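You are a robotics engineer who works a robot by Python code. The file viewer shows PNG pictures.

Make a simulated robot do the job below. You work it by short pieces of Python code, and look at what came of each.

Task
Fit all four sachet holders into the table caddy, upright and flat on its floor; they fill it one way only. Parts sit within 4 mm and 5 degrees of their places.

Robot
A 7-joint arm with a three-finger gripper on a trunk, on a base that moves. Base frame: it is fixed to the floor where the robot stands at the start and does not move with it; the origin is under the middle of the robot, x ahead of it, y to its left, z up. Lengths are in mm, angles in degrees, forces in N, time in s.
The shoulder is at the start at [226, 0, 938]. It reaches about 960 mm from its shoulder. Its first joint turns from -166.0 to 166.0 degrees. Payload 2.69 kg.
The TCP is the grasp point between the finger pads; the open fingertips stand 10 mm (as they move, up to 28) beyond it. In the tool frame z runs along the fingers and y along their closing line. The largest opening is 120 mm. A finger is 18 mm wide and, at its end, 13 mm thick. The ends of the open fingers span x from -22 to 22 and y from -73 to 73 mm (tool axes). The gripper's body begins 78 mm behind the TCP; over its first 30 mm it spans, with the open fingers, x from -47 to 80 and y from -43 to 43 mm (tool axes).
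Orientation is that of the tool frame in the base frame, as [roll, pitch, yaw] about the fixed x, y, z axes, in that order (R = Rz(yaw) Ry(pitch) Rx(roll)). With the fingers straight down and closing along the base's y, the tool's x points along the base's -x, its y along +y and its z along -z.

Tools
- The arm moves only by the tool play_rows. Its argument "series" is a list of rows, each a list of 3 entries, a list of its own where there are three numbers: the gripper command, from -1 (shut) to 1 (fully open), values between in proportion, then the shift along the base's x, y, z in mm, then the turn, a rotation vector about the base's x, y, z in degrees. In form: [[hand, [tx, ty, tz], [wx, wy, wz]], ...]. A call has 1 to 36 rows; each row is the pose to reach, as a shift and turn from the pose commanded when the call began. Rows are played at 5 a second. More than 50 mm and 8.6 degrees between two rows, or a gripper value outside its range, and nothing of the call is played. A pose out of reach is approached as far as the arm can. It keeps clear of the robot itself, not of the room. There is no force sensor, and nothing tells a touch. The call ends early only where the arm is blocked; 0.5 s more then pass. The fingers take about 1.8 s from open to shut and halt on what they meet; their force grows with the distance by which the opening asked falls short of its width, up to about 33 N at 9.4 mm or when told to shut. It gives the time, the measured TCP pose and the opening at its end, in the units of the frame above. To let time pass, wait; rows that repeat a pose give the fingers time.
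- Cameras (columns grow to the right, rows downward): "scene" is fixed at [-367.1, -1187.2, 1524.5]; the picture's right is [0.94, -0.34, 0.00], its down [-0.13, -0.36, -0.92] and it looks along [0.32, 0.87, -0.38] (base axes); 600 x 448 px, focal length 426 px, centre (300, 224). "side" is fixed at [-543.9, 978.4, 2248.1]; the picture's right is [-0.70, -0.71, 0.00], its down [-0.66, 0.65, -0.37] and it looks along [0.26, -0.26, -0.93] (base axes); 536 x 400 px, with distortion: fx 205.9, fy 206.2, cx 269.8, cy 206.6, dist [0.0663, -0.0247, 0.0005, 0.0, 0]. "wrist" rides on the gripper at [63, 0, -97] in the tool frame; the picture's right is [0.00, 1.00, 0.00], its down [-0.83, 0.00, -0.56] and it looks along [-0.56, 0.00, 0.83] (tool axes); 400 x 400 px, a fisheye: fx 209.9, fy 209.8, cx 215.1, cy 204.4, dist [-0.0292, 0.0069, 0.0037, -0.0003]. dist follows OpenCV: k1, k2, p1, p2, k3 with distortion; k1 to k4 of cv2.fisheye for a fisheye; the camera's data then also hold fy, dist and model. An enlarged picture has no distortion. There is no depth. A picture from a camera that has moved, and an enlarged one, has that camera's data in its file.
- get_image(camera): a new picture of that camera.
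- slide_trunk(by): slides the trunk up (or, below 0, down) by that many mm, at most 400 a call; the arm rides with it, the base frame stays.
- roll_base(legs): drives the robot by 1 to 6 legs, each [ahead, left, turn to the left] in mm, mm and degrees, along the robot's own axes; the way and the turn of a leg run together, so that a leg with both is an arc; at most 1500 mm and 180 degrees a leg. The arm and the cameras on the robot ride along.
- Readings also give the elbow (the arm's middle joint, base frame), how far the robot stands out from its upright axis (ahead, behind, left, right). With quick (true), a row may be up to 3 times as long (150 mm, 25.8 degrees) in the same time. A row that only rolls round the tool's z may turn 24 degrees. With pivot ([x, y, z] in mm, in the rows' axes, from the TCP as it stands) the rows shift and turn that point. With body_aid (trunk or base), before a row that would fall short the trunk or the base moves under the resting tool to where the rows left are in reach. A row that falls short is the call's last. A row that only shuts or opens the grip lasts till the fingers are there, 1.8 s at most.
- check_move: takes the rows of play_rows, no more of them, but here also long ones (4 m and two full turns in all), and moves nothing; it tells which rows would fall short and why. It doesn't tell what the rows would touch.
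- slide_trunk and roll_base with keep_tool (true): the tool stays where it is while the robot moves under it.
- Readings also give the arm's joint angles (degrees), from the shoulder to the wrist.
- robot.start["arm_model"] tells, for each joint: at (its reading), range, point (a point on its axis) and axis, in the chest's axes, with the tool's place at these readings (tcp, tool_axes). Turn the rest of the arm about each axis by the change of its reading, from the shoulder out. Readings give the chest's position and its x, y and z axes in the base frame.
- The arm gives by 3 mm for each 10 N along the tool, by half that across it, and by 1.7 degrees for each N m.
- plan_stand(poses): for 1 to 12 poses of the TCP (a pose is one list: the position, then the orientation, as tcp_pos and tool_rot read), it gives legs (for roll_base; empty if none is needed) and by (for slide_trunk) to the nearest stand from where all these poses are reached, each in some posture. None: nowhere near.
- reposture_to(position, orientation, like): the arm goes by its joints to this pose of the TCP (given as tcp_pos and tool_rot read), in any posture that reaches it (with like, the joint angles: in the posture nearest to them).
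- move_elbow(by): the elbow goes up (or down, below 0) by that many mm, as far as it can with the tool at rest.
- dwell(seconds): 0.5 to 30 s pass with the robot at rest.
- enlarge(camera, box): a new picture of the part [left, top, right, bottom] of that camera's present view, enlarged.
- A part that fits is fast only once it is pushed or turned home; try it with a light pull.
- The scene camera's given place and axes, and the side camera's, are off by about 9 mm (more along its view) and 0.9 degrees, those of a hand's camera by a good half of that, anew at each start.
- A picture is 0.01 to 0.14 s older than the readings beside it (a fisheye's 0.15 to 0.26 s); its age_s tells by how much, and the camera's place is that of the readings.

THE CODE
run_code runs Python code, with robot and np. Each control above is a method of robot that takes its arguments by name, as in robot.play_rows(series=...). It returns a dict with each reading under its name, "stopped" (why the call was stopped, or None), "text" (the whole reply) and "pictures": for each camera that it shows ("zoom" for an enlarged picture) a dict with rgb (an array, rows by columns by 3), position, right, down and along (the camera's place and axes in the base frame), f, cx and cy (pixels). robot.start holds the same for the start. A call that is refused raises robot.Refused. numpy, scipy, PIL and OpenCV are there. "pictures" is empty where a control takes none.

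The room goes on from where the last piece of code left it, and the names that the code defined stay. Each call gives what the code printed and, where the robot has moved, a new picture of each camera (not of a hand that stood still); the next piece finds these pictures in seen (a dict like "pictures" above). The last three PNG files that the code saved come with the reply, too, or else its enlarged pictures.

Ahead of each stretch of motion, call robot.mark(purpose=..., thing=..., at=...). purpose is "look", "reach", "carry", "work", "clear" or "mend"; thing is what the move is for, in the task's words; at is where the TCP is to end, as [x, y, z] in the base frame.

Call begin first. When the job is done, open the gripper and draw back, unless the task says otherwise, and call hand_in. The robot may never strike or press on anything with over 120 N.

Request:
begin()

```text
The code runs in /workdir/runs/start0.
time_s: 0.0
tcp_pos: [485.8, 343.2, 999.7]
tool_rot: [180.0, -0.1, 180.0]
finger_gap: 120.0
joint angles: [-105.6, 108.4, 59.7, 98.6, -115.1, -115.2, -3.7]
elbow: [165.2, 330.3, 1068.5]
trunk travel left (down, up): [-515.0, 98.0]
robot x, y, heading: [-0.9, 0.4, 0.0]
stands out: [533.0, 306.0, 425.0, 306.0]
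chest position: [125.3, -0.2, 937.5]
chest axes: [[1.0, 0.0, 0.0], [0.0, 1.0, 0.0], [0.0, 0.0, 1.0]]
at 0 s; pictures: scene, wrist, side
```

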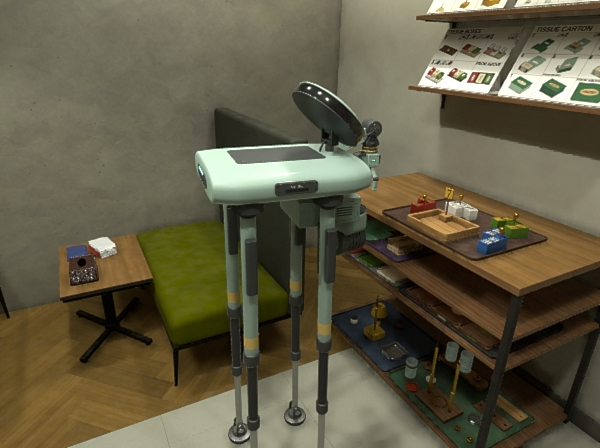

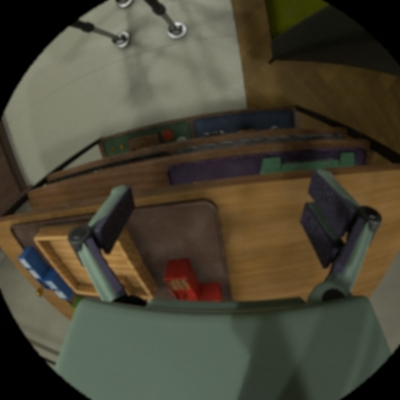

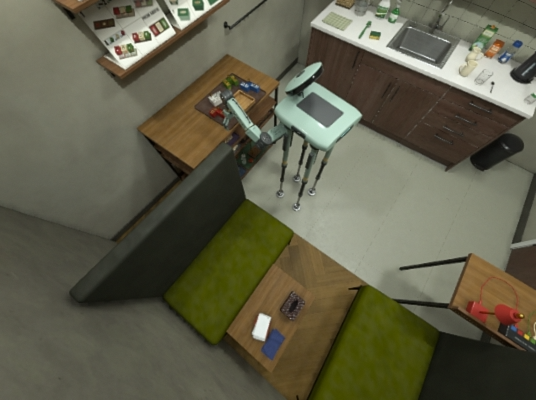

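```python
import json
print({k:(v if k!='pictures' else None) for k,v in robot.start.items()})
for k,v in robot.start['pictures'].items():
    print(k,{a:b for a,b in v.items() if a!='rgb'})
z1=robot.enlarge(camera='scene',box=[380,170,550,280])
z2=robot.enlarge(camera='side',box=[185,60,275,140])
print(z1['text'])
```

```text
{'stopped': None, 'text': 'time_s: 0.0\ntcp_pos: [485.8, 343.2, 999.7]\ntool_rot: [180.0, -0.1, 180.0]\nfinger_gap: 120.0\njoint angles: [-105.6, 108.4, 59.7, 98.6, -115.1, -115.2, -3.7]\nelbow: [165.2, 330.3, 1068.5]\ntrunk travel left (down, up): [-515.0, 98.0]\nrobot x, y, heading: [-0.9, 0.4, 0.0]\nstands out: [533.0, 306.0, 425.0, 306.0]\nchest position: [125.3, -0.2, 937.5]\nchest axes: [[1.0, 0.0, 0.0], [0.0, 1.0, 0.0], [0.0, 0.0, 1.0]]', 'time_s': 0.0, 'tcp_pos': [485.8, 343.2, 999.7], 'tool_rot': [180.0, -0.1, 180.0], 'finger_gap': 120.0, 'joint angles': [-105.6, 108.4, 59.7, 98.6, -115.1, -115.2, -3.7], 'elbow': [165.2, 330.3, 1068.5], 'trunk travel left (down, up)': [-515.0, 98.0], 'robot x, y, heading': [-0.9, 0.4, 0.0], 'stands out': [533.0, 306.0, 425.0, 306.0], 'chest position': [125.3, -0.2, 937.5], 'chest axes': [[1.0, 0.0, 0.0], [0.0, 1.0, 0.0], [0.0, 0.0, 1.0]], 'pictures': None, 'arm_model': {'at': [-105.58, 108.42, 59.72, 98.58, -115.08, -115.17, -3.7], 'range': [[-164.0, 164.0], [-66.0, 124.0], [-147.0, 147.0], [2.0, 147.0], [-164.0, 164.0], [-115.0, 115.0], [-172.0, 172.0]], 'point': [[100.0, 0.0, 100.0], [100.0, 0.0, 0.0], [72.5, 98.7, 34.1], [39.1, 331.8, 130.6], [138.8, 357.3, 193.2], [359.9, 342.9, 297.5], [359.9, 343.0, 227.5]], 'axis': [[0.0, 0.0, -1.0], [0.9633, 0.2686, 0.0], [-0.2548, 0.9139, 0.3159], [0.4124, 0.3982, -0.8193], [0.9028, -0.0587, 0.4259], [-0.0648, -0.9979, -0.0002], [0.0008, 0.0002, -1.0]], 'slides':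 [False, False, False, False, False, False, False], 'tcp': [360.0, 343.0, 62.1], 'tool_axes': [[-1.0, 0.0003, -0.0008], [0.0003, 1.0, 0.0002], [0.0008, 0.0002, -1.0]]}}
scene {'position': array([ -367.1, -1187.2,  1524.5]), 'right': array([ 0.9401, -0.3409,  0.    ]), 'down': array([-0.1305, -0.36  , -0.9238]), 'along': array([ 0.315 ,  0.8684, -0.3829]), 'f': 425.7, 'cx': 300.0, 'cy': 224.0, 'age_s': 0.022}
wrist {'position': array([ 423.4,  342.7, 1096.6]), 'right': array([-5.6e-03,  1.0e+00, -6.0e-04]), 'down': array([0.8309, 0.0051, 0.5565]), 'along': array([ 0.5565,  0.0025, -0.8309]), 'f': 209.9, 'cx': 215.1, 'cy': 204.4, 'fy': 209.8, 'dist': array([-0.0292,  0.0069,  0.0037, -0.0003]), 'model': 'fisheye', 'age_s': 0.235}
side {'position': array([-543.9,  978.4, 2248.1]), 'right': array([-0.7047, -0.7095,  0.    ]), 'down': array([-0.6589,  0.6544, -0.371 ]), 'along': array([ 0.2633, -0.2614, -0.9286]), 'f': 205.9, 'cx': 269.8, 'cy': 206.6, 'fy': 206.2, 'dist': array([ 0.0663, -0.0247,  0.0005,  0.    ,  0.    ]), 'model': 'radial', 'age_s': 0.037}
3.53 times; it has an f, cx and cy of its own
at 0 s; pictures: 002_zoom.png, 003_zoom.png
```

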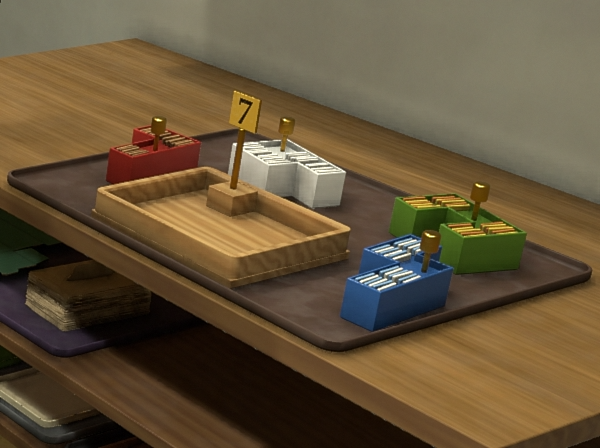

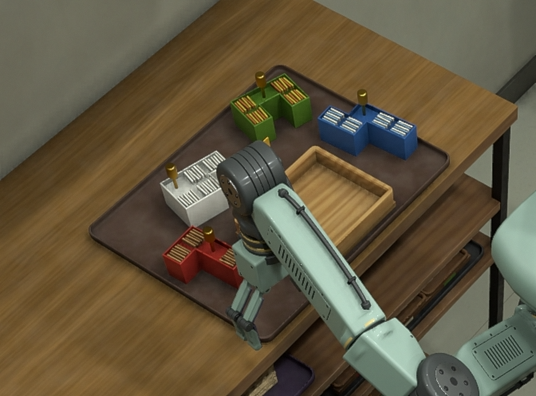

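```python
from PIL import Image
import cv2
Z={}
def zoom(name,cam,box,scale=2):
    r=robot.enlarge(camera=cam,box=box)
    p=r['pictures']['zoom']; Z[name]=p
    im=Image.fromarray(p['rgb']); im=im.resize((im.width*scale,im.height*scale),Image.LANCZOS); im.save(name+'.png')
    print(name,{a:b for a,b in p.items() if a!='rgb'},p['rgb'].shape)
    return p
Z['z1']=z1['pictures']['zoom'];Z['z2']=z2['pictures']['zoom']
zoom('sa','scene',[395,175,495,250])
zoom('sb','scene',[455,195,555,270])
zoom('ta','side',[196,68,268,122])
```

```text
sa {'position': array([ -367.1, -1187.2,  1524.5]), 'right': array([ 0.9401, -0.3409,  0.    ]), 'down': array([-0.1305, -0.36  , -0.9238]), 'along': array([ 0.315 ,  0.8684, -0.3829]), 'f': 2543.0, 'cx': -566.1, 'cy': 292.7, 'age_s': 0.022} (448, 600, 3)
sb {'position': array([ -367.1, -1187.2,  1524.5]), 'right': array([ 0.9401, -0.3409,  0.    ]), 'down': array([-0.1305, -0.36  , -0.9238]), 'along': array([ 0.315 ,  0.8684, -0.3829]), 'f': 2543.0, 'cx': -924.5, 'cy': 173.2, 'age_s': 0.022} (448, 600, 3)
ta {'position': array([-543.9,  978.4, 2248.1]), 'right': array([-0.7047, -0.7095,  0.    ]), 'down': array([-0.6589,  0.6544, -0.371 ]), 'along': array([ 0.2633, -0.2614, -0.9286]), 'f': 1557.0, 'cx': 549.2, 'cy': 1023.6, 'age_s': 0.037} (396, 536, 3)
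at 0 s; pictures: sa.png, sb.png, ta.png
```

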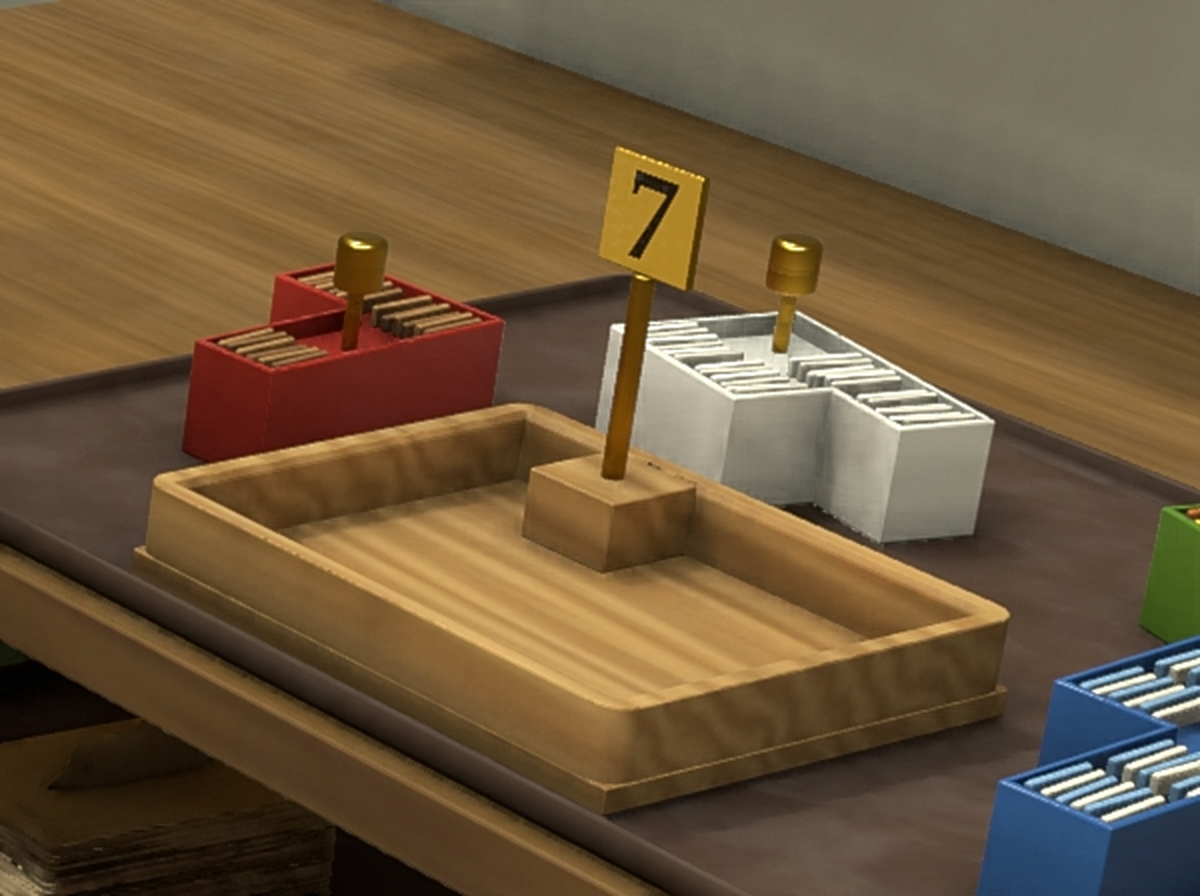

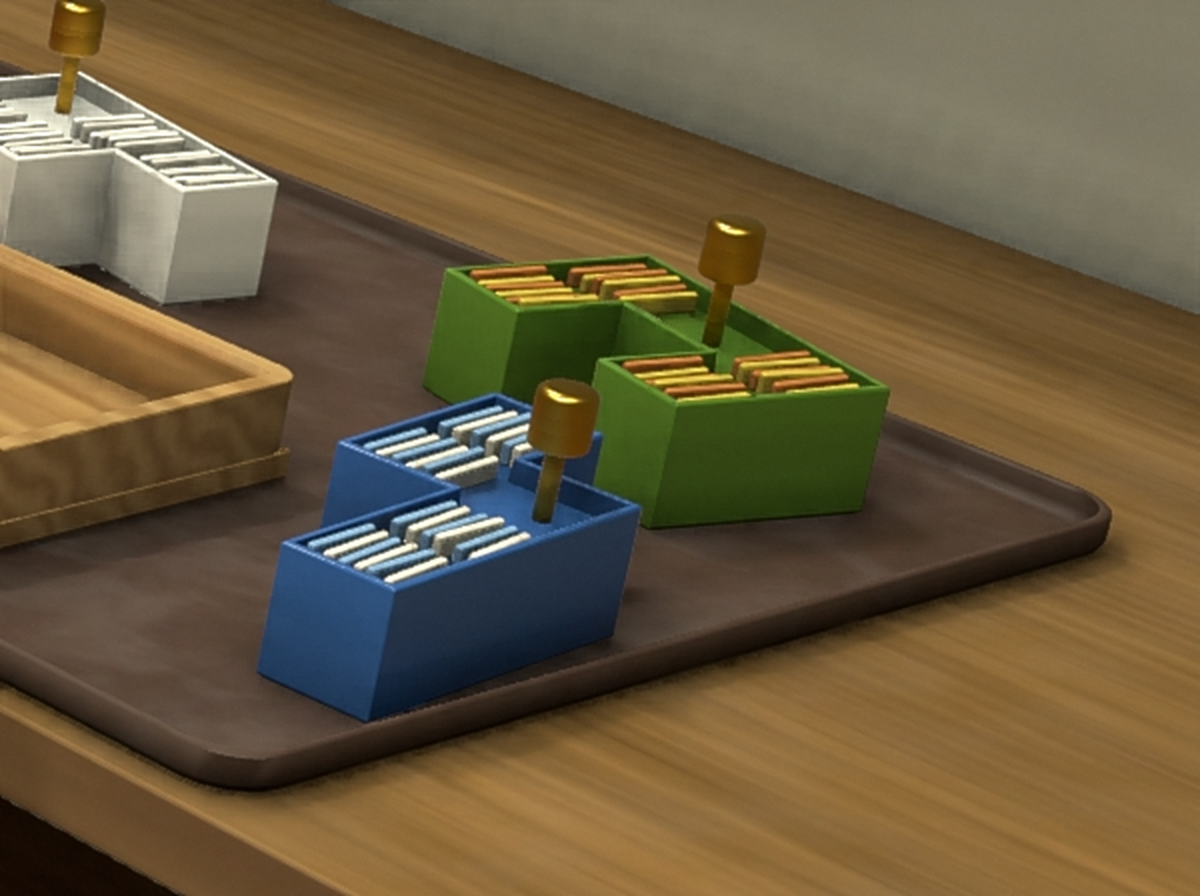

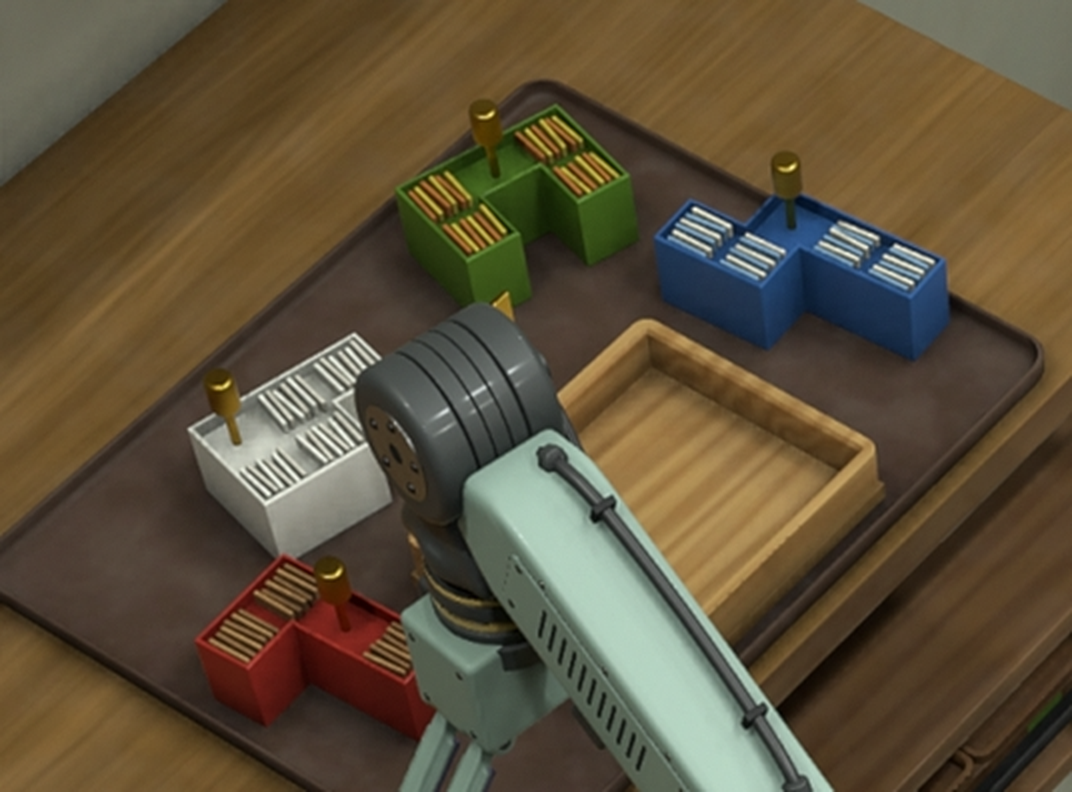

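```python
def ray(p,u,v,s=1):
    u=(u+0.5)/s-0.5; v=(v+0.5)/s-0.5
    x=(u-p['cx'])/p['f']; y=(v-p['cy'])/p.get('fy',p['f'])
    if p.get('model')=='fisheye':
        xy=cv2.fisheye.undistortPoints(np.array([[[x,y]]],float),np.eye(3),np.array(p['dist'],float))[0,0]; x,y=xy
    d=p['along']+x*p['right']+y*p['down']
    return np.array(p['position'],float),d/np.linalg.norm(d)
def tri(rs):
    A=np.zeros((3,3));b=np.zeros(3)
    for o,d in rs:
        M=np.eye(3)-np.outer(d,d);A+=M;b+=M@o
    X=np.linalg.solve(A,b)
    return X,[np.linalg.norm(np.cross(X-o,d)) for o,d in rs]
def onz(r,z):
    o,d=r; return o+d*(z-o[2])/d[2]
pairs={'gk':(('sb',737,222),('ta',483,107)),'bk':(('sb',568,388),('ta',786,160)),'wk':(('sa',797,241),('ta',218,377)),'rk':(('sa',362,240),('ta',329,565)),
'g1':(('sb',888,388),('ta',556,104)),'g2':(('sb',676,402),('ta',630,174)),'g3':(('sb',447,269),('ta',468,259)),'g4':(('sb',648,256),('ta',396,190)),
'b1':(('sb',393,589),('ta',946,259)),'b2':(('sb',282,543),('ta',913,297)),'b3':(('sb',338,441),('ta',761,286)),'b4':(('sb',497,394),('ta',654,238)),
'b1b':(('sb',366,719),('ta',947,318)),
'c_fr':(('sa',1004,612),('ta',646,320)),'c_nr':(('sa',620,709),('ta',874,443)),'cf_in':(('sa',975,618),('ta',650,333)),
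'w1':(('sa',610,325),('ta',264,503)),'w2':(('sa',797,310),('ta',189,429)),'w3':(('sa',993,420),('ta',356,334)),
'r1':(('sa',277,275),('ta',248,667)),'r2':(('sa',503,322),('ta',285,555))}
for k,(a,b) in pairs.items():
    X,e=tri([ray(Z[a[0]],a[1],a[2],2),ray(Z[b[0]],b[1],b[2],2)])
    print(k,X.round(1),np.round(e,1))
```

```text
gk [973.7 -10.3 930.9] [12.4 12.4]
bk [ 809.7 -107.6  933.5] [11.9 11.9]
wk [914.  241.9 932. ] [9.9 9.9]
rk [756.7 288.8 934.3] [8.6 8.6]
g1 [985.  -71.  894.7] [13.2 13.2]
g2 [905.6 -61.9 896.9] [12.3 12.3]
g3 [921.   54.9 896.5] [11.8 11.8]
g4 [999.9  46.1 893.9] [11.8 11.8]
b1 [ 715.2 -147.6  899.1] [12. 12.]
b2 [ 706.2 -111.6  899.5] [11.7 11.7]
b3 [778.1 -54.  898.4] [11.7 11.7]
b4 [856.3 -37.2 896.1] [11.4 11.4]
b1b [ 715.8 -147.2  857.4] [13.4 13.4]
c_fr [813.6   8.1 891.3] [11.1 11.1]
c_nr [642.3 -19.1 893.7] [11.1 11.1]
cf_in [806.   12.  888.9] [11.4 11.4]
w1 [855.3 266.4 897.8] [9.7 9.7]
w2 [934.2 259.6 896.2] [9.2 9.2]
w3 [923.2 141.4 896.1] [10.2 10.2]
r1 [766.3 350.9 898.8] [7.8 7.8]
r2 [818.3 281.9 897. ] [8.2 8.2]
at 0 s; pictures: none, as the robot has not moved
```

```python
zoom('w0a','wrist',[10,190,170,350])
zoom('w0b','wrist',[130,220,250,340])
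zoom('w0c','wrist',[60,130,390,330])
```

```text
w0a {'position': array([ 423.4,  342.7, 1096.6]), 'right': array([-5.6e-03,  1.0e+00, -6.0e-04]), 'down': array([0.8309, 0.0051, 0.5565]), 'along': array([ 0.5565,  0.0025, -0.8309]), 'f': 177.5, 'cx': 380.6, 'cy': 19.0, 'age_s': 0.235} (400, 400, 3)
w0b {'position': array([ 423.4,  342.7, 1096.6]), 'right': array([-5.6e-03,  1.0e+00, -6.0e-04]), 'down': array([0.8309, 0.0051, 0.5565]), 'along': array([ 0.5565,  0.0025, -0.8309]), 'f': 531.6, 'cx': 284.8, 'cy': -40.1, 'age_s': 0.235} (400, 400, 3)
w0c {'position': array([ 423.4,  342.7, 1096.6]), 'right': array([-5.6e-03,  1.0e+00, -6.0e-04]), 'down': array([0.8309, 0.0051, 0.5565]), 'along': array([ 0.5565,  0.0025, -0.8309]), 'f': 157.9, 'cx': 178.3, 'cy': 161.0, 'age_s': 0.235} (400, 400, 3)
at 0 s; pictures: w0a.png, w0b.png, w0c.png
```

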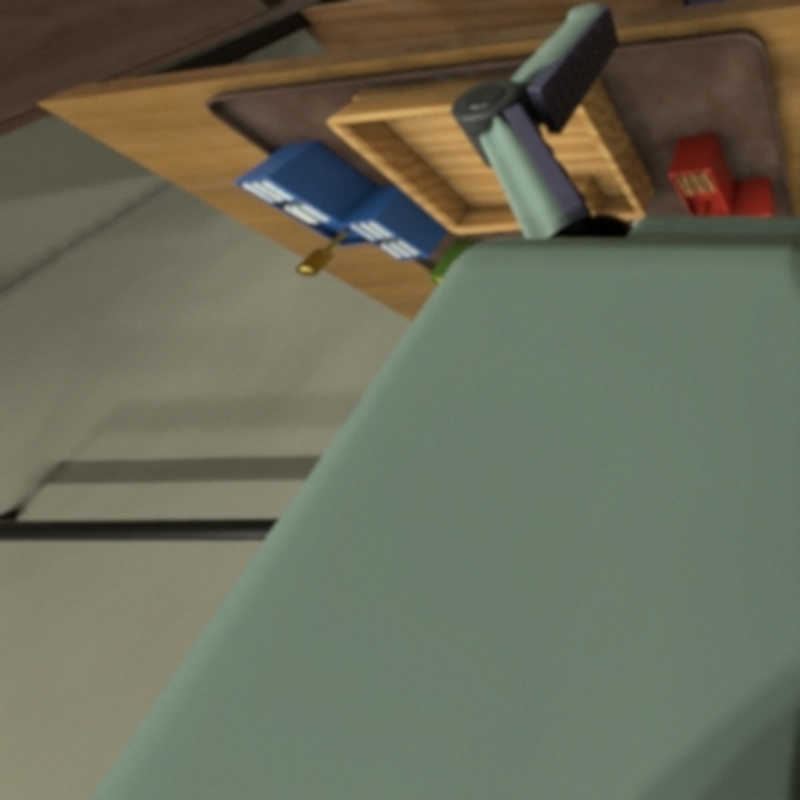

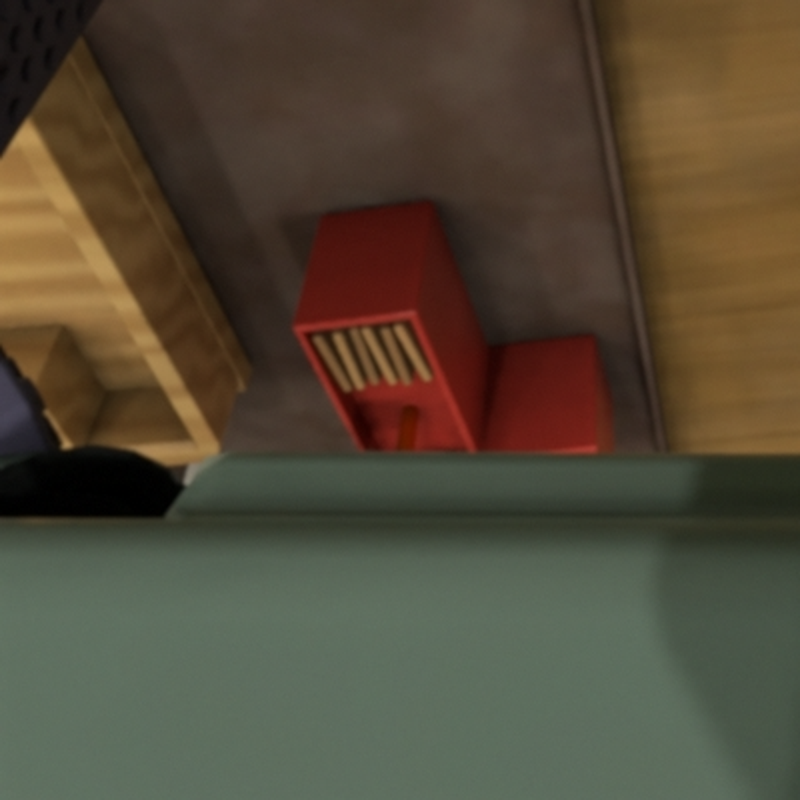

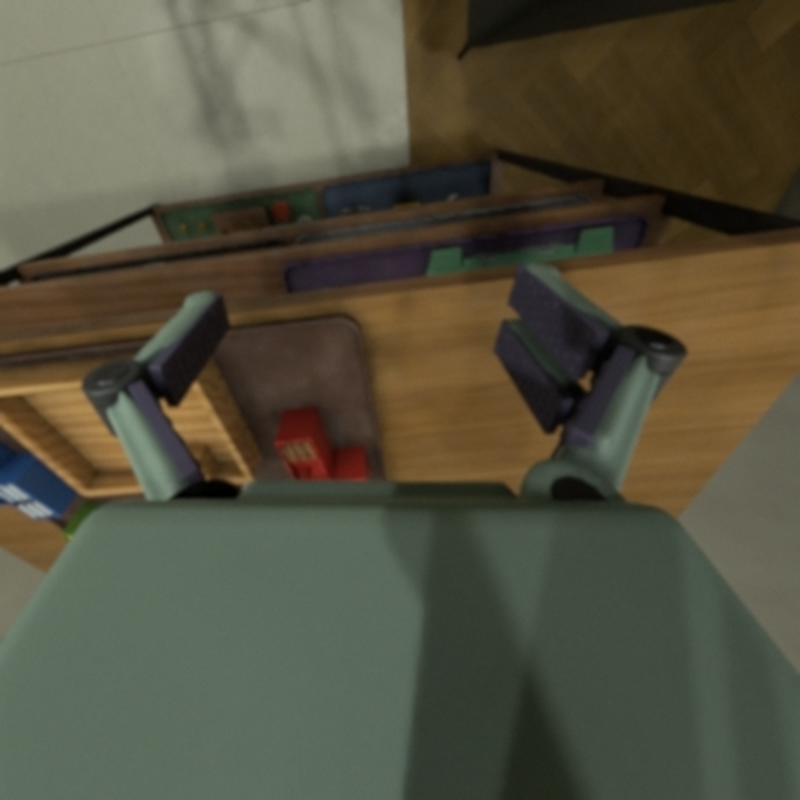

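```python
zr=892
for n,(u,v) in dict(nl_in=(180,483),fl_in=(528,416),fr_in=(975,618),nr_in=(618,684),blk_fl=(600,453),blk_nl=(531,469),blk_nr=(610,506),blk_fr=(695,487)).items():
    print(n,onz(ray(Z['sa'],u,v,2),902).round(1))
o,d=ray(Z['sa'],614,477,2);P=onz((o,d),902);print(P)
for uv in [(662,163),(645,275)]:
    o,d=ray(Z['sa'],*uv,2); t=np.dot((P-o)[:2],d[:2])/np.dot(d[:2],d[:2]); print(o+t*d)
# cells as (ix,iy): ix along +x, iy along +y ; knob at (0,0)
shapes={'green':[(0,0),(0,1),(0,-1),(-1,1),(-1,-1)],
'blue':[(0,0),(-1,0),(-2,0),(0,1),(1,1)],
'white':[(0,0),(0,-1),(0,-2),(-1,0),(-1,-1)],
'red':[(0,0),(-1,0),(1,0),(1,1)]}
def rot(c,k):
    for _ in range(k%4): c=[(-y,x) for x,y in c]
    return c
def solve(block):
    free={(i,j) for i in range(4) for j in range(5)}-{block}
    sols=[]
    def rec(names,free,acc):
        if not names: sols.append(acc);return
        n=names[0]
        for k in range(4):
            c=rot(shapes[n],k)
            for (i,j) in free:
                s={(i+a,j+b) for a,b in c}
                if s<=free: rec(names[1:],free-s,acc+[(n,k,(i,j),s)])
    rec(list(shapes),free,[])
    return sols
for blk in [(3,3),(3,2),(3,4)]:
    S=solve(blk);print(blk,len(S))
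    for s in S:
        for i in range(3,-1,-1):
            print(''.join(next(((n[0].upper() if (i,j)==kn else n[0]) for n,k,kn,c in s if (i,j) in c),'#') for j in range(4,-1,-1)))
        print([(n,k,kn) for n,k,kn,c in s])
```

```text
nl_in [590.2 159.2 902. ]
fl_in [740.1 172.9 902. ]
fr_in [759.6 -26.3 902. ]
nr_in [620.7 -31.1 902. ]
blk_fl [740.8 134.5 902. ]
blk_nl [709.2 129.9 902. ]
blk_nr [712.7  92.5 902. ]
blk_fr [750.5  97.2 902. ]
[730.86534306 114.1309291  902.        ]
[ 731.73512943  113.39607234 1012.88101557]
[731.45878344 113.62976504 973.97681623]
(3, 3) 1
w#rRr
wwrgg
WwbbG
bbBgg
[('green', 3, (1, 0)), ('blue', 3, (0, 2)), ('white', 1, (1, 4)), ('red', 1, (3, 1))]
(3, 2) 0
(3, 4) 1
#bgGg
rbgwg
RBbww
rrbWw
[('green', 0, (3, 1)), ('blue', 2, (1, 3)), ('white', 1, (0, 1)), ('red', 2, (1, 4))]
at 0 s; pictures: none, as the robot has not moved
```

```python
for n,(u,v),z in [('red near-left top',(417,314),897),('red near-right top',(295,327),897),('red nl bot',(432,201),857),('red nr bot',(324,213),857),('stem',(411,408),890)]:
    print(n,onz(ray(Z['w0b'],u,v,2),z).round(1))
for n,(u,v) in [('red near-left top',(196,341)),('red near-right top',(270,371)),('r1',(277,275)),('r2',(503,322))]:
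    print(n,[onz(ray(Z['sa'],u,v,2),z).round(1) for z in (880,890,900)])
print(tri([ray(Z['w0b'],417,314,2),ray(Z['sa'],196,341,2)]),tri([ray(Z['w0b'],295,327,2),ray(Z['sa'],270,371,2)]))
print(tri([ray(Z['w0a'],307,268,2),ray(Z['sb'],568,388,2)]),tri([ray(Z['w0a'],307,268,2),ray(Z['ta'],786,160,2)]))
print('edge',[onz(ray(Z['w0c'],u,v,2),850).round(0) for u,v in [(10,348),(400,292),(790,232)]], onz(ray(Z['w0a'],42,102,2),850))
poses=[[757,289,922,180,0,190],[914,242,922,180,0,175],[974,-10,922,180,0,265],[974,-10,1020,180,0,265],[810,-108,922,180,0,282],[810,-108,1020,180,0,282],[785,70,925,180,0,279],[690,190,925,180,0,279],[715,10,925,180,0,189],[665,90,925,180,0,189],[665,90,1030,180,0,189],[914,242,1030,180,0,175]]
r=robot.plan_stand(poses=poses);print(r)
```

```text
red near-left top [699.8 298.1 897. ]
red near-right top [706.3 260.6 897. ]
red nl bot [695.5 298.5 857. ]
red nr bot [701.5 262.2 857. ]
stem [760.3 290.7 890. ]
red near-left top [array([712.1, 330.2, 880. ]), array([695.4, 306.6, 890. ]), array([678.7, 283.1, 900. ])]
red near-right top [array([719.2, 292.8, 880. ]), array([702.4, 269.9, 890. ]), array([685.5, 246.9, 900. ])]
r1 [array([784.7, 384.4, 880. ]), array([766.8, 360. , 890. ]), array([748.9, 335.6, 900. ])]
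r2 [array([833.4, 308.8, 880. ]), array([814.8, 285.6, 890. ]), array([796.1, 262.4, 900. ])]
(array([692.78643764, 299.09670136, 896.63951701]), [np.float64(4.382149190564541), np.float64(4.382149190564546)]) (array([699.2801642 , 262.13506549, 896.768952  ]), [np.float64(4.253781873801007), np.float64(4.25378187380111)])
(array([ 806.41215855, -103.51879791,  927.67472365]), [np.float64(4.854238621549636), np.float64(4.854238621549759)]) (array([ 832.50764866, -126.46415362,  924.05878495]), [np.float64(3.299773592803714), np.float64(3.299773592803749)])
edge [array([621.,  -2., 850.]), array([556., 381., 850.]), array([501., 684., 850.])] [ 665.3858007  -340.86230301  850.        ]
{'stopped': None, 'text': 'legs: [[225.0, 75.0, 0.0]]\nby: 0.0', 'legs': [[225.0, 75.0, 0.0]], 'by': 0.0, 'pictures': {}}
at 0 s; pictures: scene, wrist, side
```

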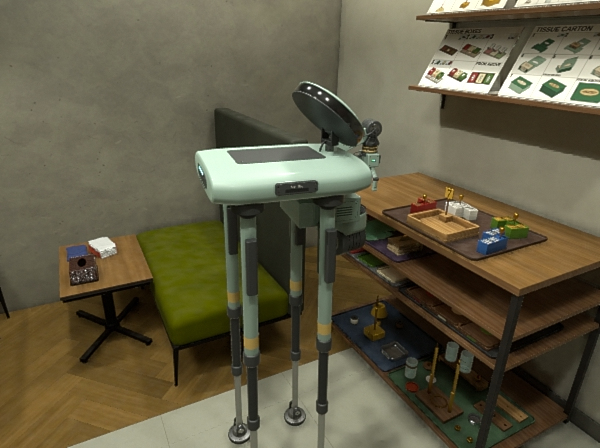

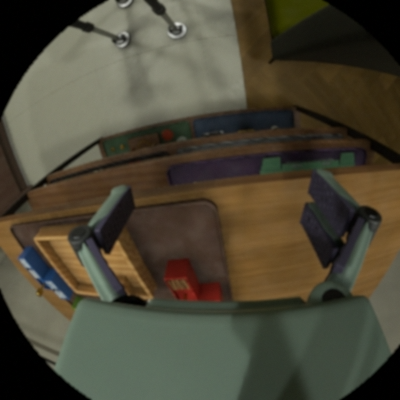

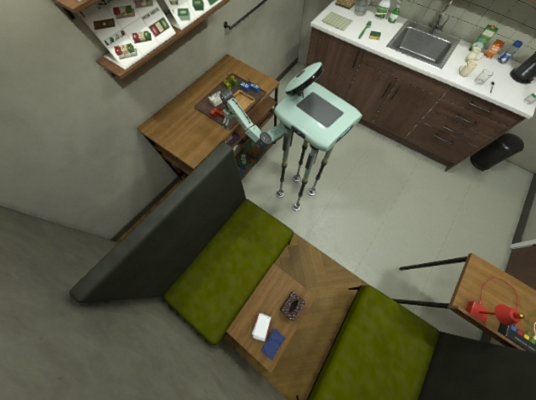

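```python
from scipy.spatial.transform import Rotation as Rot
from scipy.optimize import least_squares
print('partition foot',onz(ray(Z['w0c'],462,56,2),0),onz(ray(Z['w0c'],735,0,2),0))
AM=robot.start['arm_model']
def fk(q):
    R=np.eye(3);t=np.zeros(3);pts=[]
    for i in range(7):
        a=np.array(AM['axis'][i]);a=a/np.linalg.norm(a);p=np.array(AM['point'][i])
        pts.append(R@p+t)
        Ri=Rot.from_rotvec(a*np.radians(q[i]-AM['at'][i])).as_matrix()
        t=R@(p-Ri@p)+t;R=R@Ri
    return R@np.array(AM['tcp'])+t,R@np.array(AM['tool_axes']).T,pts
def RPY(r): return Rot.from_euler('xyz',r,degrees=True).as_matrix()
rng=np.array(AM['range'])
def ik(p,R,q0):
    def f(q):
        P,Rr,_=fk(q)
        m=np.minimum(q-rng[:,0],rng[:,1]-q)
        return np.r_[P-p,Rot.from_matrix(Rr@R.T).as_rotvec()*500,0.002*(q-q0),0.02*np.maximum(0,15-m)]
    s=least_squares(f,np.clip(q0,rng[:,0]+.1,rng[:,1]-.1),bounds=(rng[:,0],rng[:,1]))
    return s.x,np.linalg.norm(s.fun[:6])
seq=[[757,289,1020,190],[757,289,922,190],[680,150,990,235],[785,70,925,279],[785,70,1030,279],[914,242,1030,175],[914,242,922,175],[690,190,925,279],[974,-10,1020,265],[974,-10,922,265],[715,10,925,189],[810,-108,922,282],[810,-108,1020,282],[665,90,1030,189],[665,90,925,189]]
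for dx,dy,dz in [(200,40,90),(170,0,90)]:
    q=np.array(AM['at']);ch=np.array([125.3+dx,dy,937.5+dz]);print(dx,dy,dz)
    for s in seq:
        q,e=ik(np.array(s[:3])-ch,RPY([180,0,s[3]]),q);print(s,q.round(0),round(e,1),(fk(q)[2][3]+ch).round(0))
zoom('tb','side',[130,50,330,250],2)
```

```text
partition foot [299.85058101 621.22351599   0.        ] [ 189.39682428 1277.94274467    0.        ]
200 40 90
[757, 289, 1020, 190] [ -97.  111.   69.  109. -117. -102.  -29.] 0.0 [ 417.  374. 1166.]
[757, 289, 922, 190] [ -98.  104.   78.  117. -108.  -94.  -32.] 0.0 [ 411.  389. 1121.]
[680, 150, 990, 235] [ -99.  109.   59.  135. -126.  -96.  -99.] 0.0 [ 403.  374. 1164.]
[785, 70, 925, 279] [ -73.  109.   76.  127. -113.  -89. -155.] 0.0 [ 558.  352. 1154.]
[785, 70, 1030, 279] [ -71.  111.   63.  118. -122. -102. -155.] 0.0 [ 564.  341. 1172.]
[914, 242, 1030, 175] [ -69.  112.   78.   85. -111. -104.  -16.] 0.0 [ 578.  336. 1169.]
[914, 242, 922, 175] [ -71.  104.   84.   94. -104.  -95.  -19.] 0.0 [ 573.  357. 1118.]
[690, 190, 925, 279] [-104.  109.   72.  137. -116.  -88. -135.] 0.0 [ 379.  375. 1157.]
[974, -10, 1020, 265] [ -38.  112.   80.   80. -110. -103. -131.] 0.0 [ 708.  218. 1166.]
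[974, -10, 922, 265] [ -40.  105.   86.   88. -104.  -94. -134.] 0.0 [ 713.  238. 1120.]
[715, 10, 925, 189] [ -64.   97.   66.  139. -113. -100.  -87.] 0.0 [ 608.  347. 1084.]
[810, -108, 922, 282] [ -43.  124.   89.  117. -121.  -76. -172.] 5.6 [ 667.  218. 1229.]
[810, -108, 1020, 282] [ -44.  124.   76.  110. -126.  -90. -172.] 0.0 [ 660.  221. 1235.]
[665, 90, 1030, 189] [ -89.  109.   49.  135. -133. -102.  -67.] 0.0 [ 459.  371. 1169.]
[665, 90, 925, 189] [ -89.  103.   64.  146. -119.  -93.  -69.] 0.0 [ 461.  386. 1125.]
170 0 90
[757, 289, 1020, 190] [ -93.  111.   73.  100. -114. -102.  -23.] 0.0 [ 409.  334. 1166.]
[757, 289, 922, 190] [ -95.  104.   81.  108. -106.  -94.  -25.] 0.0 [ 402.  350. 1120.]
[680, 150, 990, 235] [ -99.  109.   63.  128. -122.  -97.  -91.] 0.0 [ 376.  335. 1162.]
[785, 70, 925, 279] [ -74.  109.   79.  121. -112.  -89. -147.] 0.0 [ 520.  316. 1152.]
[785, 70, 1030, 279] [ -72.  111.   66.  112. -119. -102. -146.] 0.0 [ 526.  305. 1172.]
[914, 242, 1030, 175] [ -65.  112.   82.   73. -109. -104.   -8.] 0.0 [ 568.  285. 1168.]
[914, 242, 922, 175] [ -68.  104.   87.   83. -104.  -95.  -11.] 0.0 [ 561.  309. 1118.]
[690, 190, 925, 279] [-102.  109.   76.  129. -114.  -89. -128.] 0.0 [ 359.  337. 1155.]
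[974, -10, 1020, 265] [ -38.  112.   83.   73. -109. -103. -123.] 0.0 [ 679.  178. 1165.]
[974, -10, 922, 265] [ -41.  105.   88.   81. -104.  -95. -126.] 0.0 [ 682.  200. 1120.]
[715, 10, 925, 189] [ -70.   97.   68.  134. -110. -100.  -76.] 0.0 [ 549.  322. 1085.]
[810, -108, 922, 282] [ -47.  114.   85.  115. -114.  -84. -170.] 0.0 [ 645.  213. 1179.]
[810, -108, 1020, 282] [ -46.  115.   73.  107. -119.  -98. -169.] 0.0 [ 643.  207. 1191.]
[665, 90, 1030, 189] [ -92.  110.   54.  130. -129. -102.  -58.] 0.0 [ 414.  332. 1169.]
[665, 90, 925, 189] [ -92.  103.   68.  140. -115.  -94.  -60.] 0.0 [ 415.  348. 1123.]
tb {'position': array([-543.9,  978.4, 2248.1]), 'right': array([-0.7047, -0.7095,  0.    ]), 'down': array([-0.6589,  0.6544, -0.371 ]), 'along': array([ 0.2633, -0.2614, -0.9286]), 'f': 417.6, 'cx': 345.5, 'cy': 308.2, 'age_s': 0.037} (396, 536, 3)
at 0 s; pictures: tb.png
```

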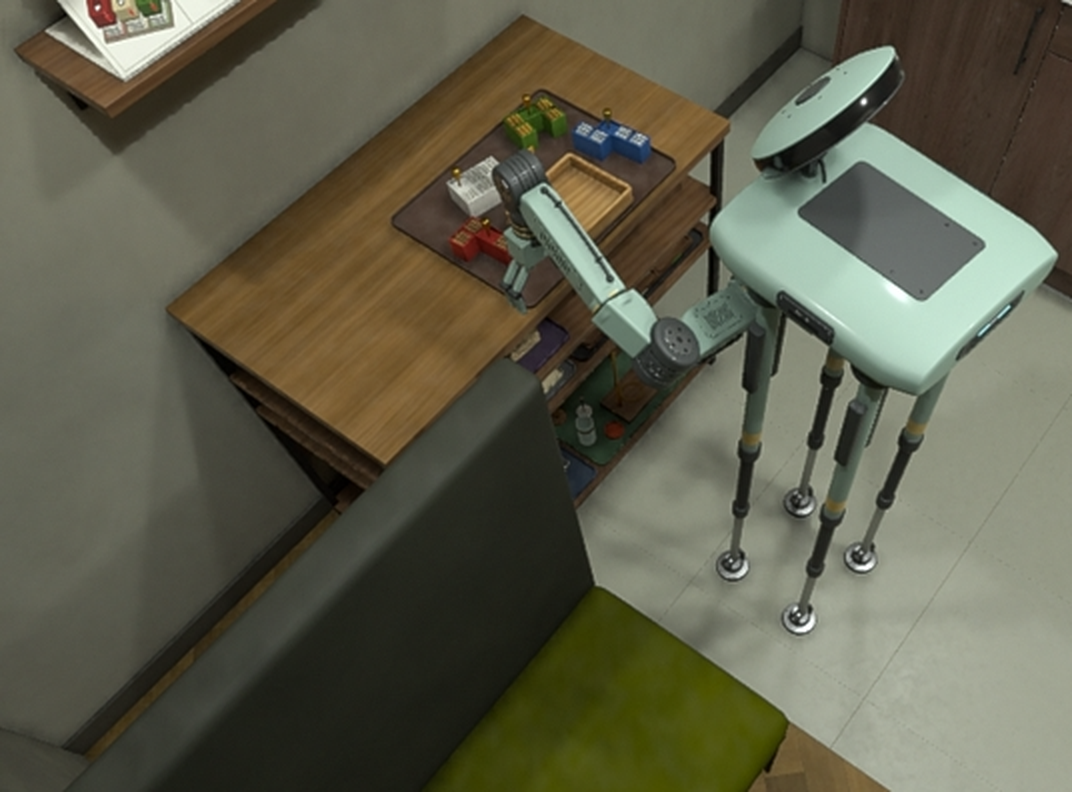

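```python
robot.mark(purpose='reach',thing='red sachet holder',at=[757,289,922])
r=robot.slide_trunk(by=80);print(r['text'])
r=robot.roll_base(legs=[[150,0,0]]);print(r['text'])
```

```text
time_s: 1.5
tcp_pos: [486.0, 343.7, 1080.1]
tool_rot: [180.0, -0.1, 180.0]
finger_gap: 120.0
joint angles: [-105.6, 108.5, 59.7, 98.5, -115.1, -115.2, -3.6]
elbow: [167.6, 333.2, 1148.1]
trunk travel left (down, up): [-595.0, 18.0]
robot x, y, heading: [-0.9, 0.4, 0.0]
stands out: [533.0, 306.0, 425.0, 306.0]
chest position: [125.5, 0.6, 1016.9]
chest axes: [[1.0, 0.0, -0.0001], [0.0, 1.0, -0.0001], [0.0001, 0.0001, 1.0]]
time_s: 3.2
tcp_pos: [639.2, 343.6, 1079.8]
tool_rot: [180.0, -0.1, 179.9]
finger_gap: 120.0
joint angles: [-105.6, 108.5, 59.7, 98.5, -115.2, -115.2, -3.7]
elbow: [319.6, 329.2, 1147.0]
trunk travel left (down, up): [-594.0, 19.0]
robot x, y, heading: [150.8, -1.2, -0.0]
stands out: [533.0, 306.0, 425.0, 306.0]
chest position: [278.6, -0.7, 1017.5]
chest axes: [[1.0, -0.0013, -0.0003], [0.0013, 1.0, 0.0], [0.0003, 0.0, 1.0]]
at 3 s; pictures: scene, wrist, side
```

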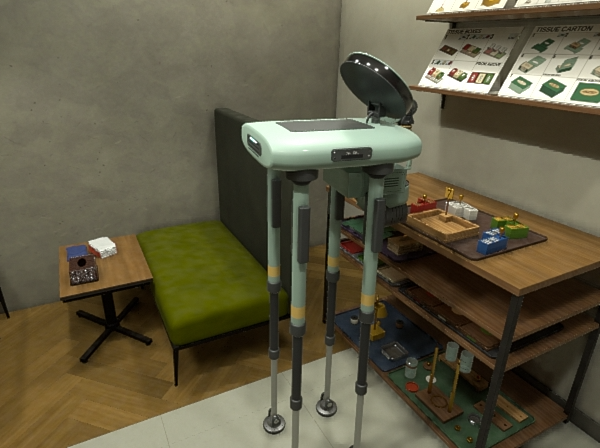

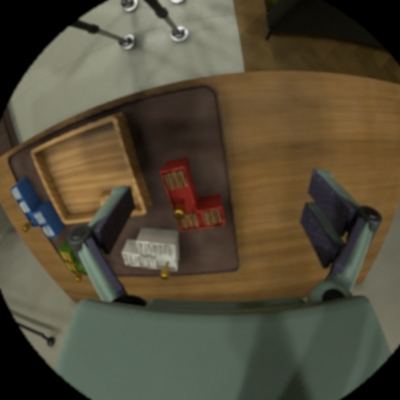

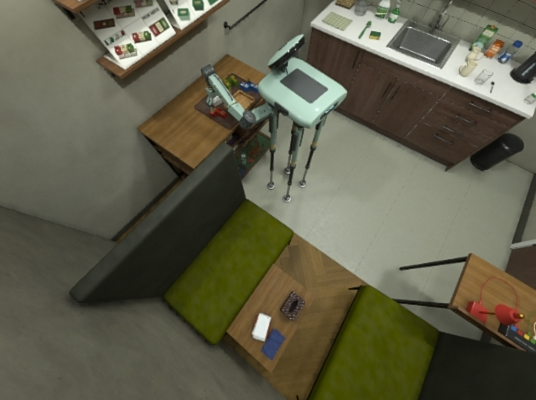

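```python
V={}
def snap(name,reading,box,step=60,size=72):
    l,t,rr,b=box; tiles=[]
    nx=max(1,int(np.ceil((rr-l-size)/step))+1); ny=max(1,int(np.ceil((b-t-size)/step))+1)
    for y in (np.linspace(t,b-size,ny) if ny>1 else [(t+b-size)/2]):
        for x in (np.linspace(l,rr-size,nx) if nx>1 else [(l+rr-size)/2]):
            x=int(np.clip(x,0,400-size));y=int(np.clip(y,0,400-size))
            try: tiles.append(robot.enlarge(camera='wrist',box=[x,y,x+size,y+size])['pictures']['zoom'])
            except robot.Refused as e: print('ref',x,y,e)
    V[name]=dict(tiles=tiles,tcp=np.array(reading['tcp_pos']),rot=np.array(reading['tool_rot']),gap=reading['finger_gap'],pos=tiles[0]['position'].copy(),R=np.c_[tiles[0]['right'],tiles[0]['down'],tiles[0]['along']])
    U,_,Wt=np.linalg.svd(V[name]['R']);V[name]['R']=U@Wt
    for p in tiles: p['f32']=p['rgb'].astype(np.float32)
    return V[name]
def sample(v,xy):
    # xy: (...,2) normalised pinhole coords in the true camera -> rgb
    sh=xy.shape[:-1]; xy=xy.reshape(-1,2); n=len(xy)
    W=2048; pad=(-n)%W; xy=np.vstack([xy,np.zeros((pad,2))]).reshape(-1,W,2)
    out=np.zeros(xy.shape[:2]+(3,),np.float32); best=np.zeros(xy.shape[:2])
    for p in v['tiles']:
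        u=xy[...,0]*p['f']+p['cx']; w=xy[...,1]*p['f']+p['cy']; H,Wd=p['rgb'].shape[:2]
        m=np.minimum(np.minimum(u,Wd-1-u),np.minimum(w,H-1-w))
        sc=np.where(m>1,p['f']*np.clip(m/12,0.01,1)+m*0.01,0)
        k=sc>best
        if k.any():
            im=cv2.remap(p['f32'],u.astype(np.float32),w.astype(np.float32),cv2.INTER_LINEAR)
            out[k]=im[k];best[k]=sc[k]
    return out.reshape(-1,3)[:n].reshape(sh+(3,)),best.reshape(-1)[:n].reshape(sh)
def campose(v): return v['pos'],v['R']
def proj(v,X,pose=None):
    o,R=pose or campose(v); c=(X-o)@R; return c[...,:2]/np.maximum(c[...,2:3],1e-3)
def top(v,xr,yr,z,s=3,fn=None,gam=0.75):
    xs=xr[1]-np.arange(int((xr[1]-xr[0])*s))/s; ys=yr[1]-np.arange(int((yr[1]-yr[0])*s))/s
    X=np.stack(np.broadcast_arrays(xs[:,None],ys[None,:],z),-1).astype(float)
    im,_=sample(v,proj(v,X)); im=(255*(im/255)**gam).astype(np.uint8)
    for x in range(int(np.ceil(xr[0]/20))*20,int(xr[1]),20):
        cv2.putText(im,str(x),(2,int((xr[1]-x)*s)+4),0,0.4,(255,255,0),1);cv2.line(im,(32,int((xr[1]-x)*s)),(42,int((xr[1]-x)*s)),(255,255,0),1)
    for y in range(int(np.ceil(yr[0]/20))*20,int(yr[1]),20):
        cv2.putText(im,str(y),(int((yr[1]-y)*s)-12,12),0,0.4,(255,255,0),1);cv2.line(im,(int((yr[1]-y)*s),16),(int((yr[1]-y)*s),26),(255,255,0),1)
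    if fn: Image.fromarray(im).save(fn)
    return im
import time;t0=time.time()
v=snap('A',r,[5,100,245,290],step=50,size=64)
print(len(v['tiles']),time.time()-t0,[round(p['f']) for p in v['tiles']])
top(v,(600,1000),(-30,380),897,3,'top.png');
```

```text
20 13.047292947769165 [210, 618, 874, 1038, 1114, 455, 723, 982, 1181, 1258, 485, 760, 1018, 1208, 1281, 410, 668, 927, 1122, 1192]
at 3 s; pictures: top.png
```

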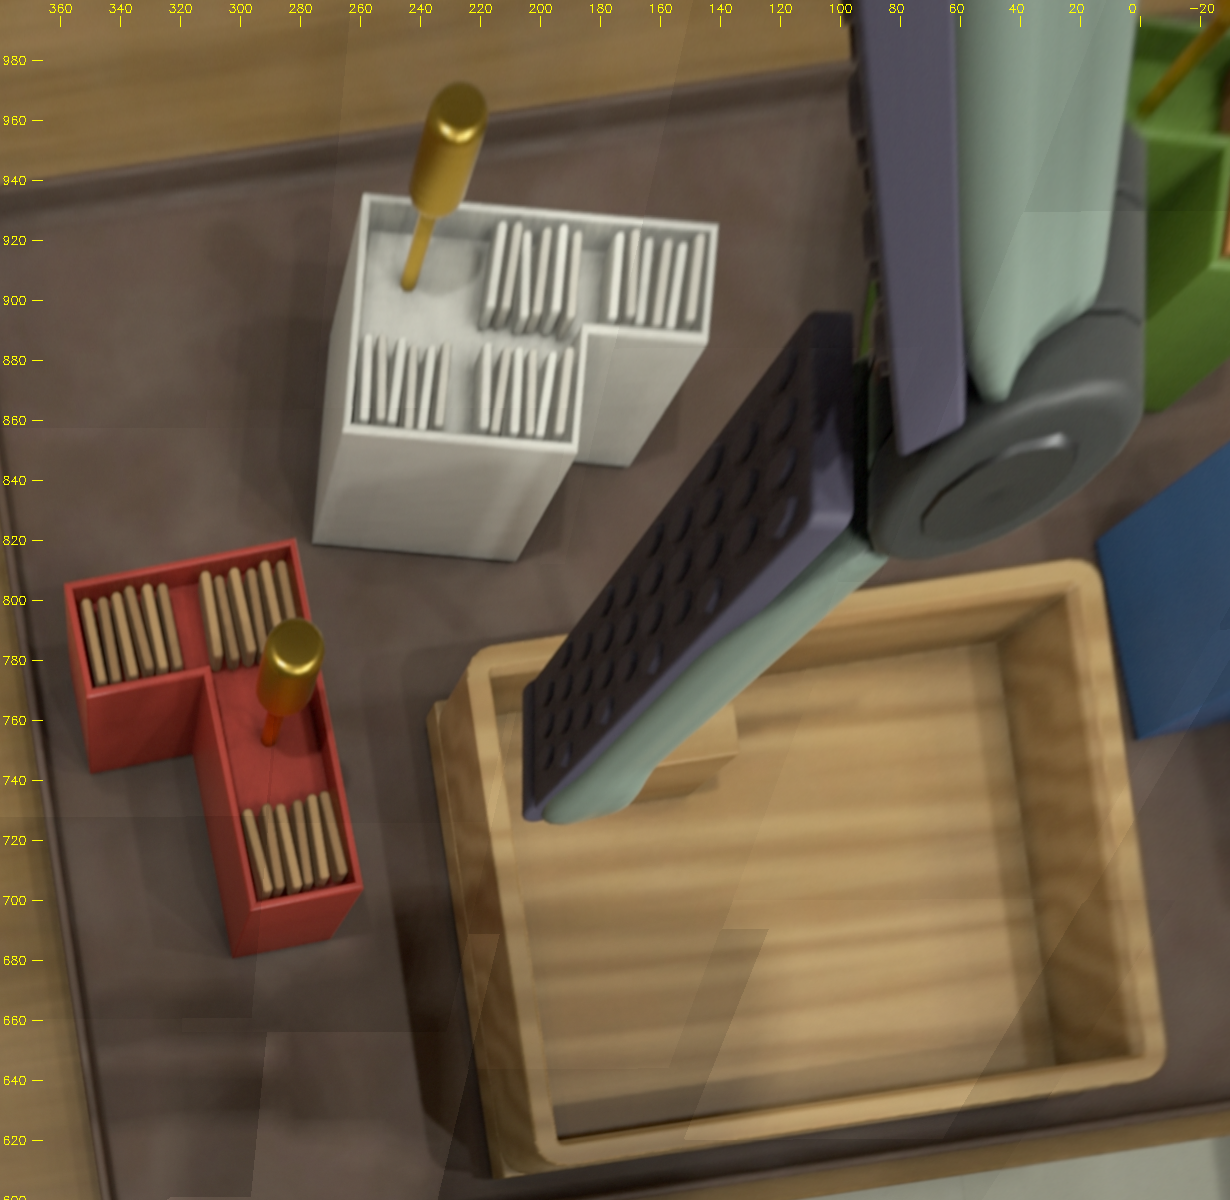

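```python
from scipy.interpolate import PchipInterpolator
CMD=dict(p=np.array(r['tcp_pos'],float),R=RPY(r['tool_rot']),g=120.0)
def Ryaw(y): return RPY([180,0,y])
def plan(wps,speed=32,wspeed=6.5,nmin=2,gfrac=(0,0.7),g=None,ease=True):
    # wps: list of (pos,R); smooth path through them
    P=[CMD['p']]+[np.array(w[0],float) for w in wps]
    W=[np.zeros(3)]+[np.degrees(Rot.from_matrix((Ryaw(w[1]) if np.isscalar(w[1]) else w[1])@CMD['R'].T).as_rotvec()) for w in wps]
    Q=np.c_[np.array(P)-CMD['p'],np.array(W)]
    d=np.maximum(np.maximum(np.linalg.norm(np.diff(Q[:,:3],axis=0),axis=1)/speed,np.linalg.norm(np.diff(Q[:,3:],axis=0),axis=1)/wspeed),1e-3)
    s=np.r_[0,np.cumsum(d)]
    f=PchipInterpolator(s,Q) if len(wps)>1 else (lambda t:np.outer(t/s[-1],Q[1]))
    n=max(nmin,int(np.ceil(s[-1]*(1.25 if ease else 1))))
    while True:
        t=np.arange(1,n+1)/n
        if ease: t=0.45*t+0.55*(3*t**2-2*t**3)
        q=f(t*s[-1]); dq=np.diff(np.vstack([np.zeros(6),q]),axis=0)
        if np.linalg.norm(dq[:,:3],axis=1).max()<49 and np.linalg.norm(dq[:,3:],axis=1).max()<8.4: break
        n+=1
    g1=CMD['g'] if g is None else g
    rows=[]
    for i in range(n):
        a=np.clip(((i+1)/n-gfrac[0])/(gfrac[1]-gfrac[0]),0,1)
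        rows.append([float(np.clip((CMD['g']+(g1-CMD['g'])*a)/60-1,-1,1)),q[i,:3].round(3).tolist(),q[i,3:].round(4).tolist()])
    return rows
def play(rows):
    global r
    r=robot.play_rows(series=rows)
    CMD['p']=CMD['p']+np.array(rows[-1][1]);CMD['R']=Rot.from_rotvec(np.radians(rows[-1][2])).as_matrix()@CMD['R'];CMD['g']=(rows[-1][0]+1)*60
    print('n',len(rows),'stopped',r['stopped'],'t',r['time_s'],'\ncmd',CMD['p'].round(1),Rot.from_matrix(CMD['R']).as_euler('xyz',degrees=True).round(2),'\nmeas',r['tcp_pos'],r['tool_rot'],'gap',r['finger_gap'],'\nq',r['joint angles'],'chest',r['chest position'])
    return r
rows=plan([([758,289,985],190.7)],g=50,gfrac=(0,0.5),speed=26)
print(robot.check_move(series=rows)['text'])
robot.mark(purpose='reach',thing='red sachet holder',at=[758,289,932])
play(rows)
v=snap('B',r,[40,90,300,300],step=56,size=66)
top(v,(620,960),(20,380),897,3,'top.png');
```

```text
every row is in reach
n 8 stopped None t 5.3 
cmd [758. 289. 985.] [ 180.    -0.  -169.3] 
meas [757.6, 286.2, 985.0] [179.9, -0.1, -169.5] gap 50.4 
q [-90.9, 109.2, 75.5, 100.2, -111.8, -100.1, -24.3] chest [278.4, -0.1, 1017.1]
at 5 s; pictures: scene, wrist, side, top.png
```

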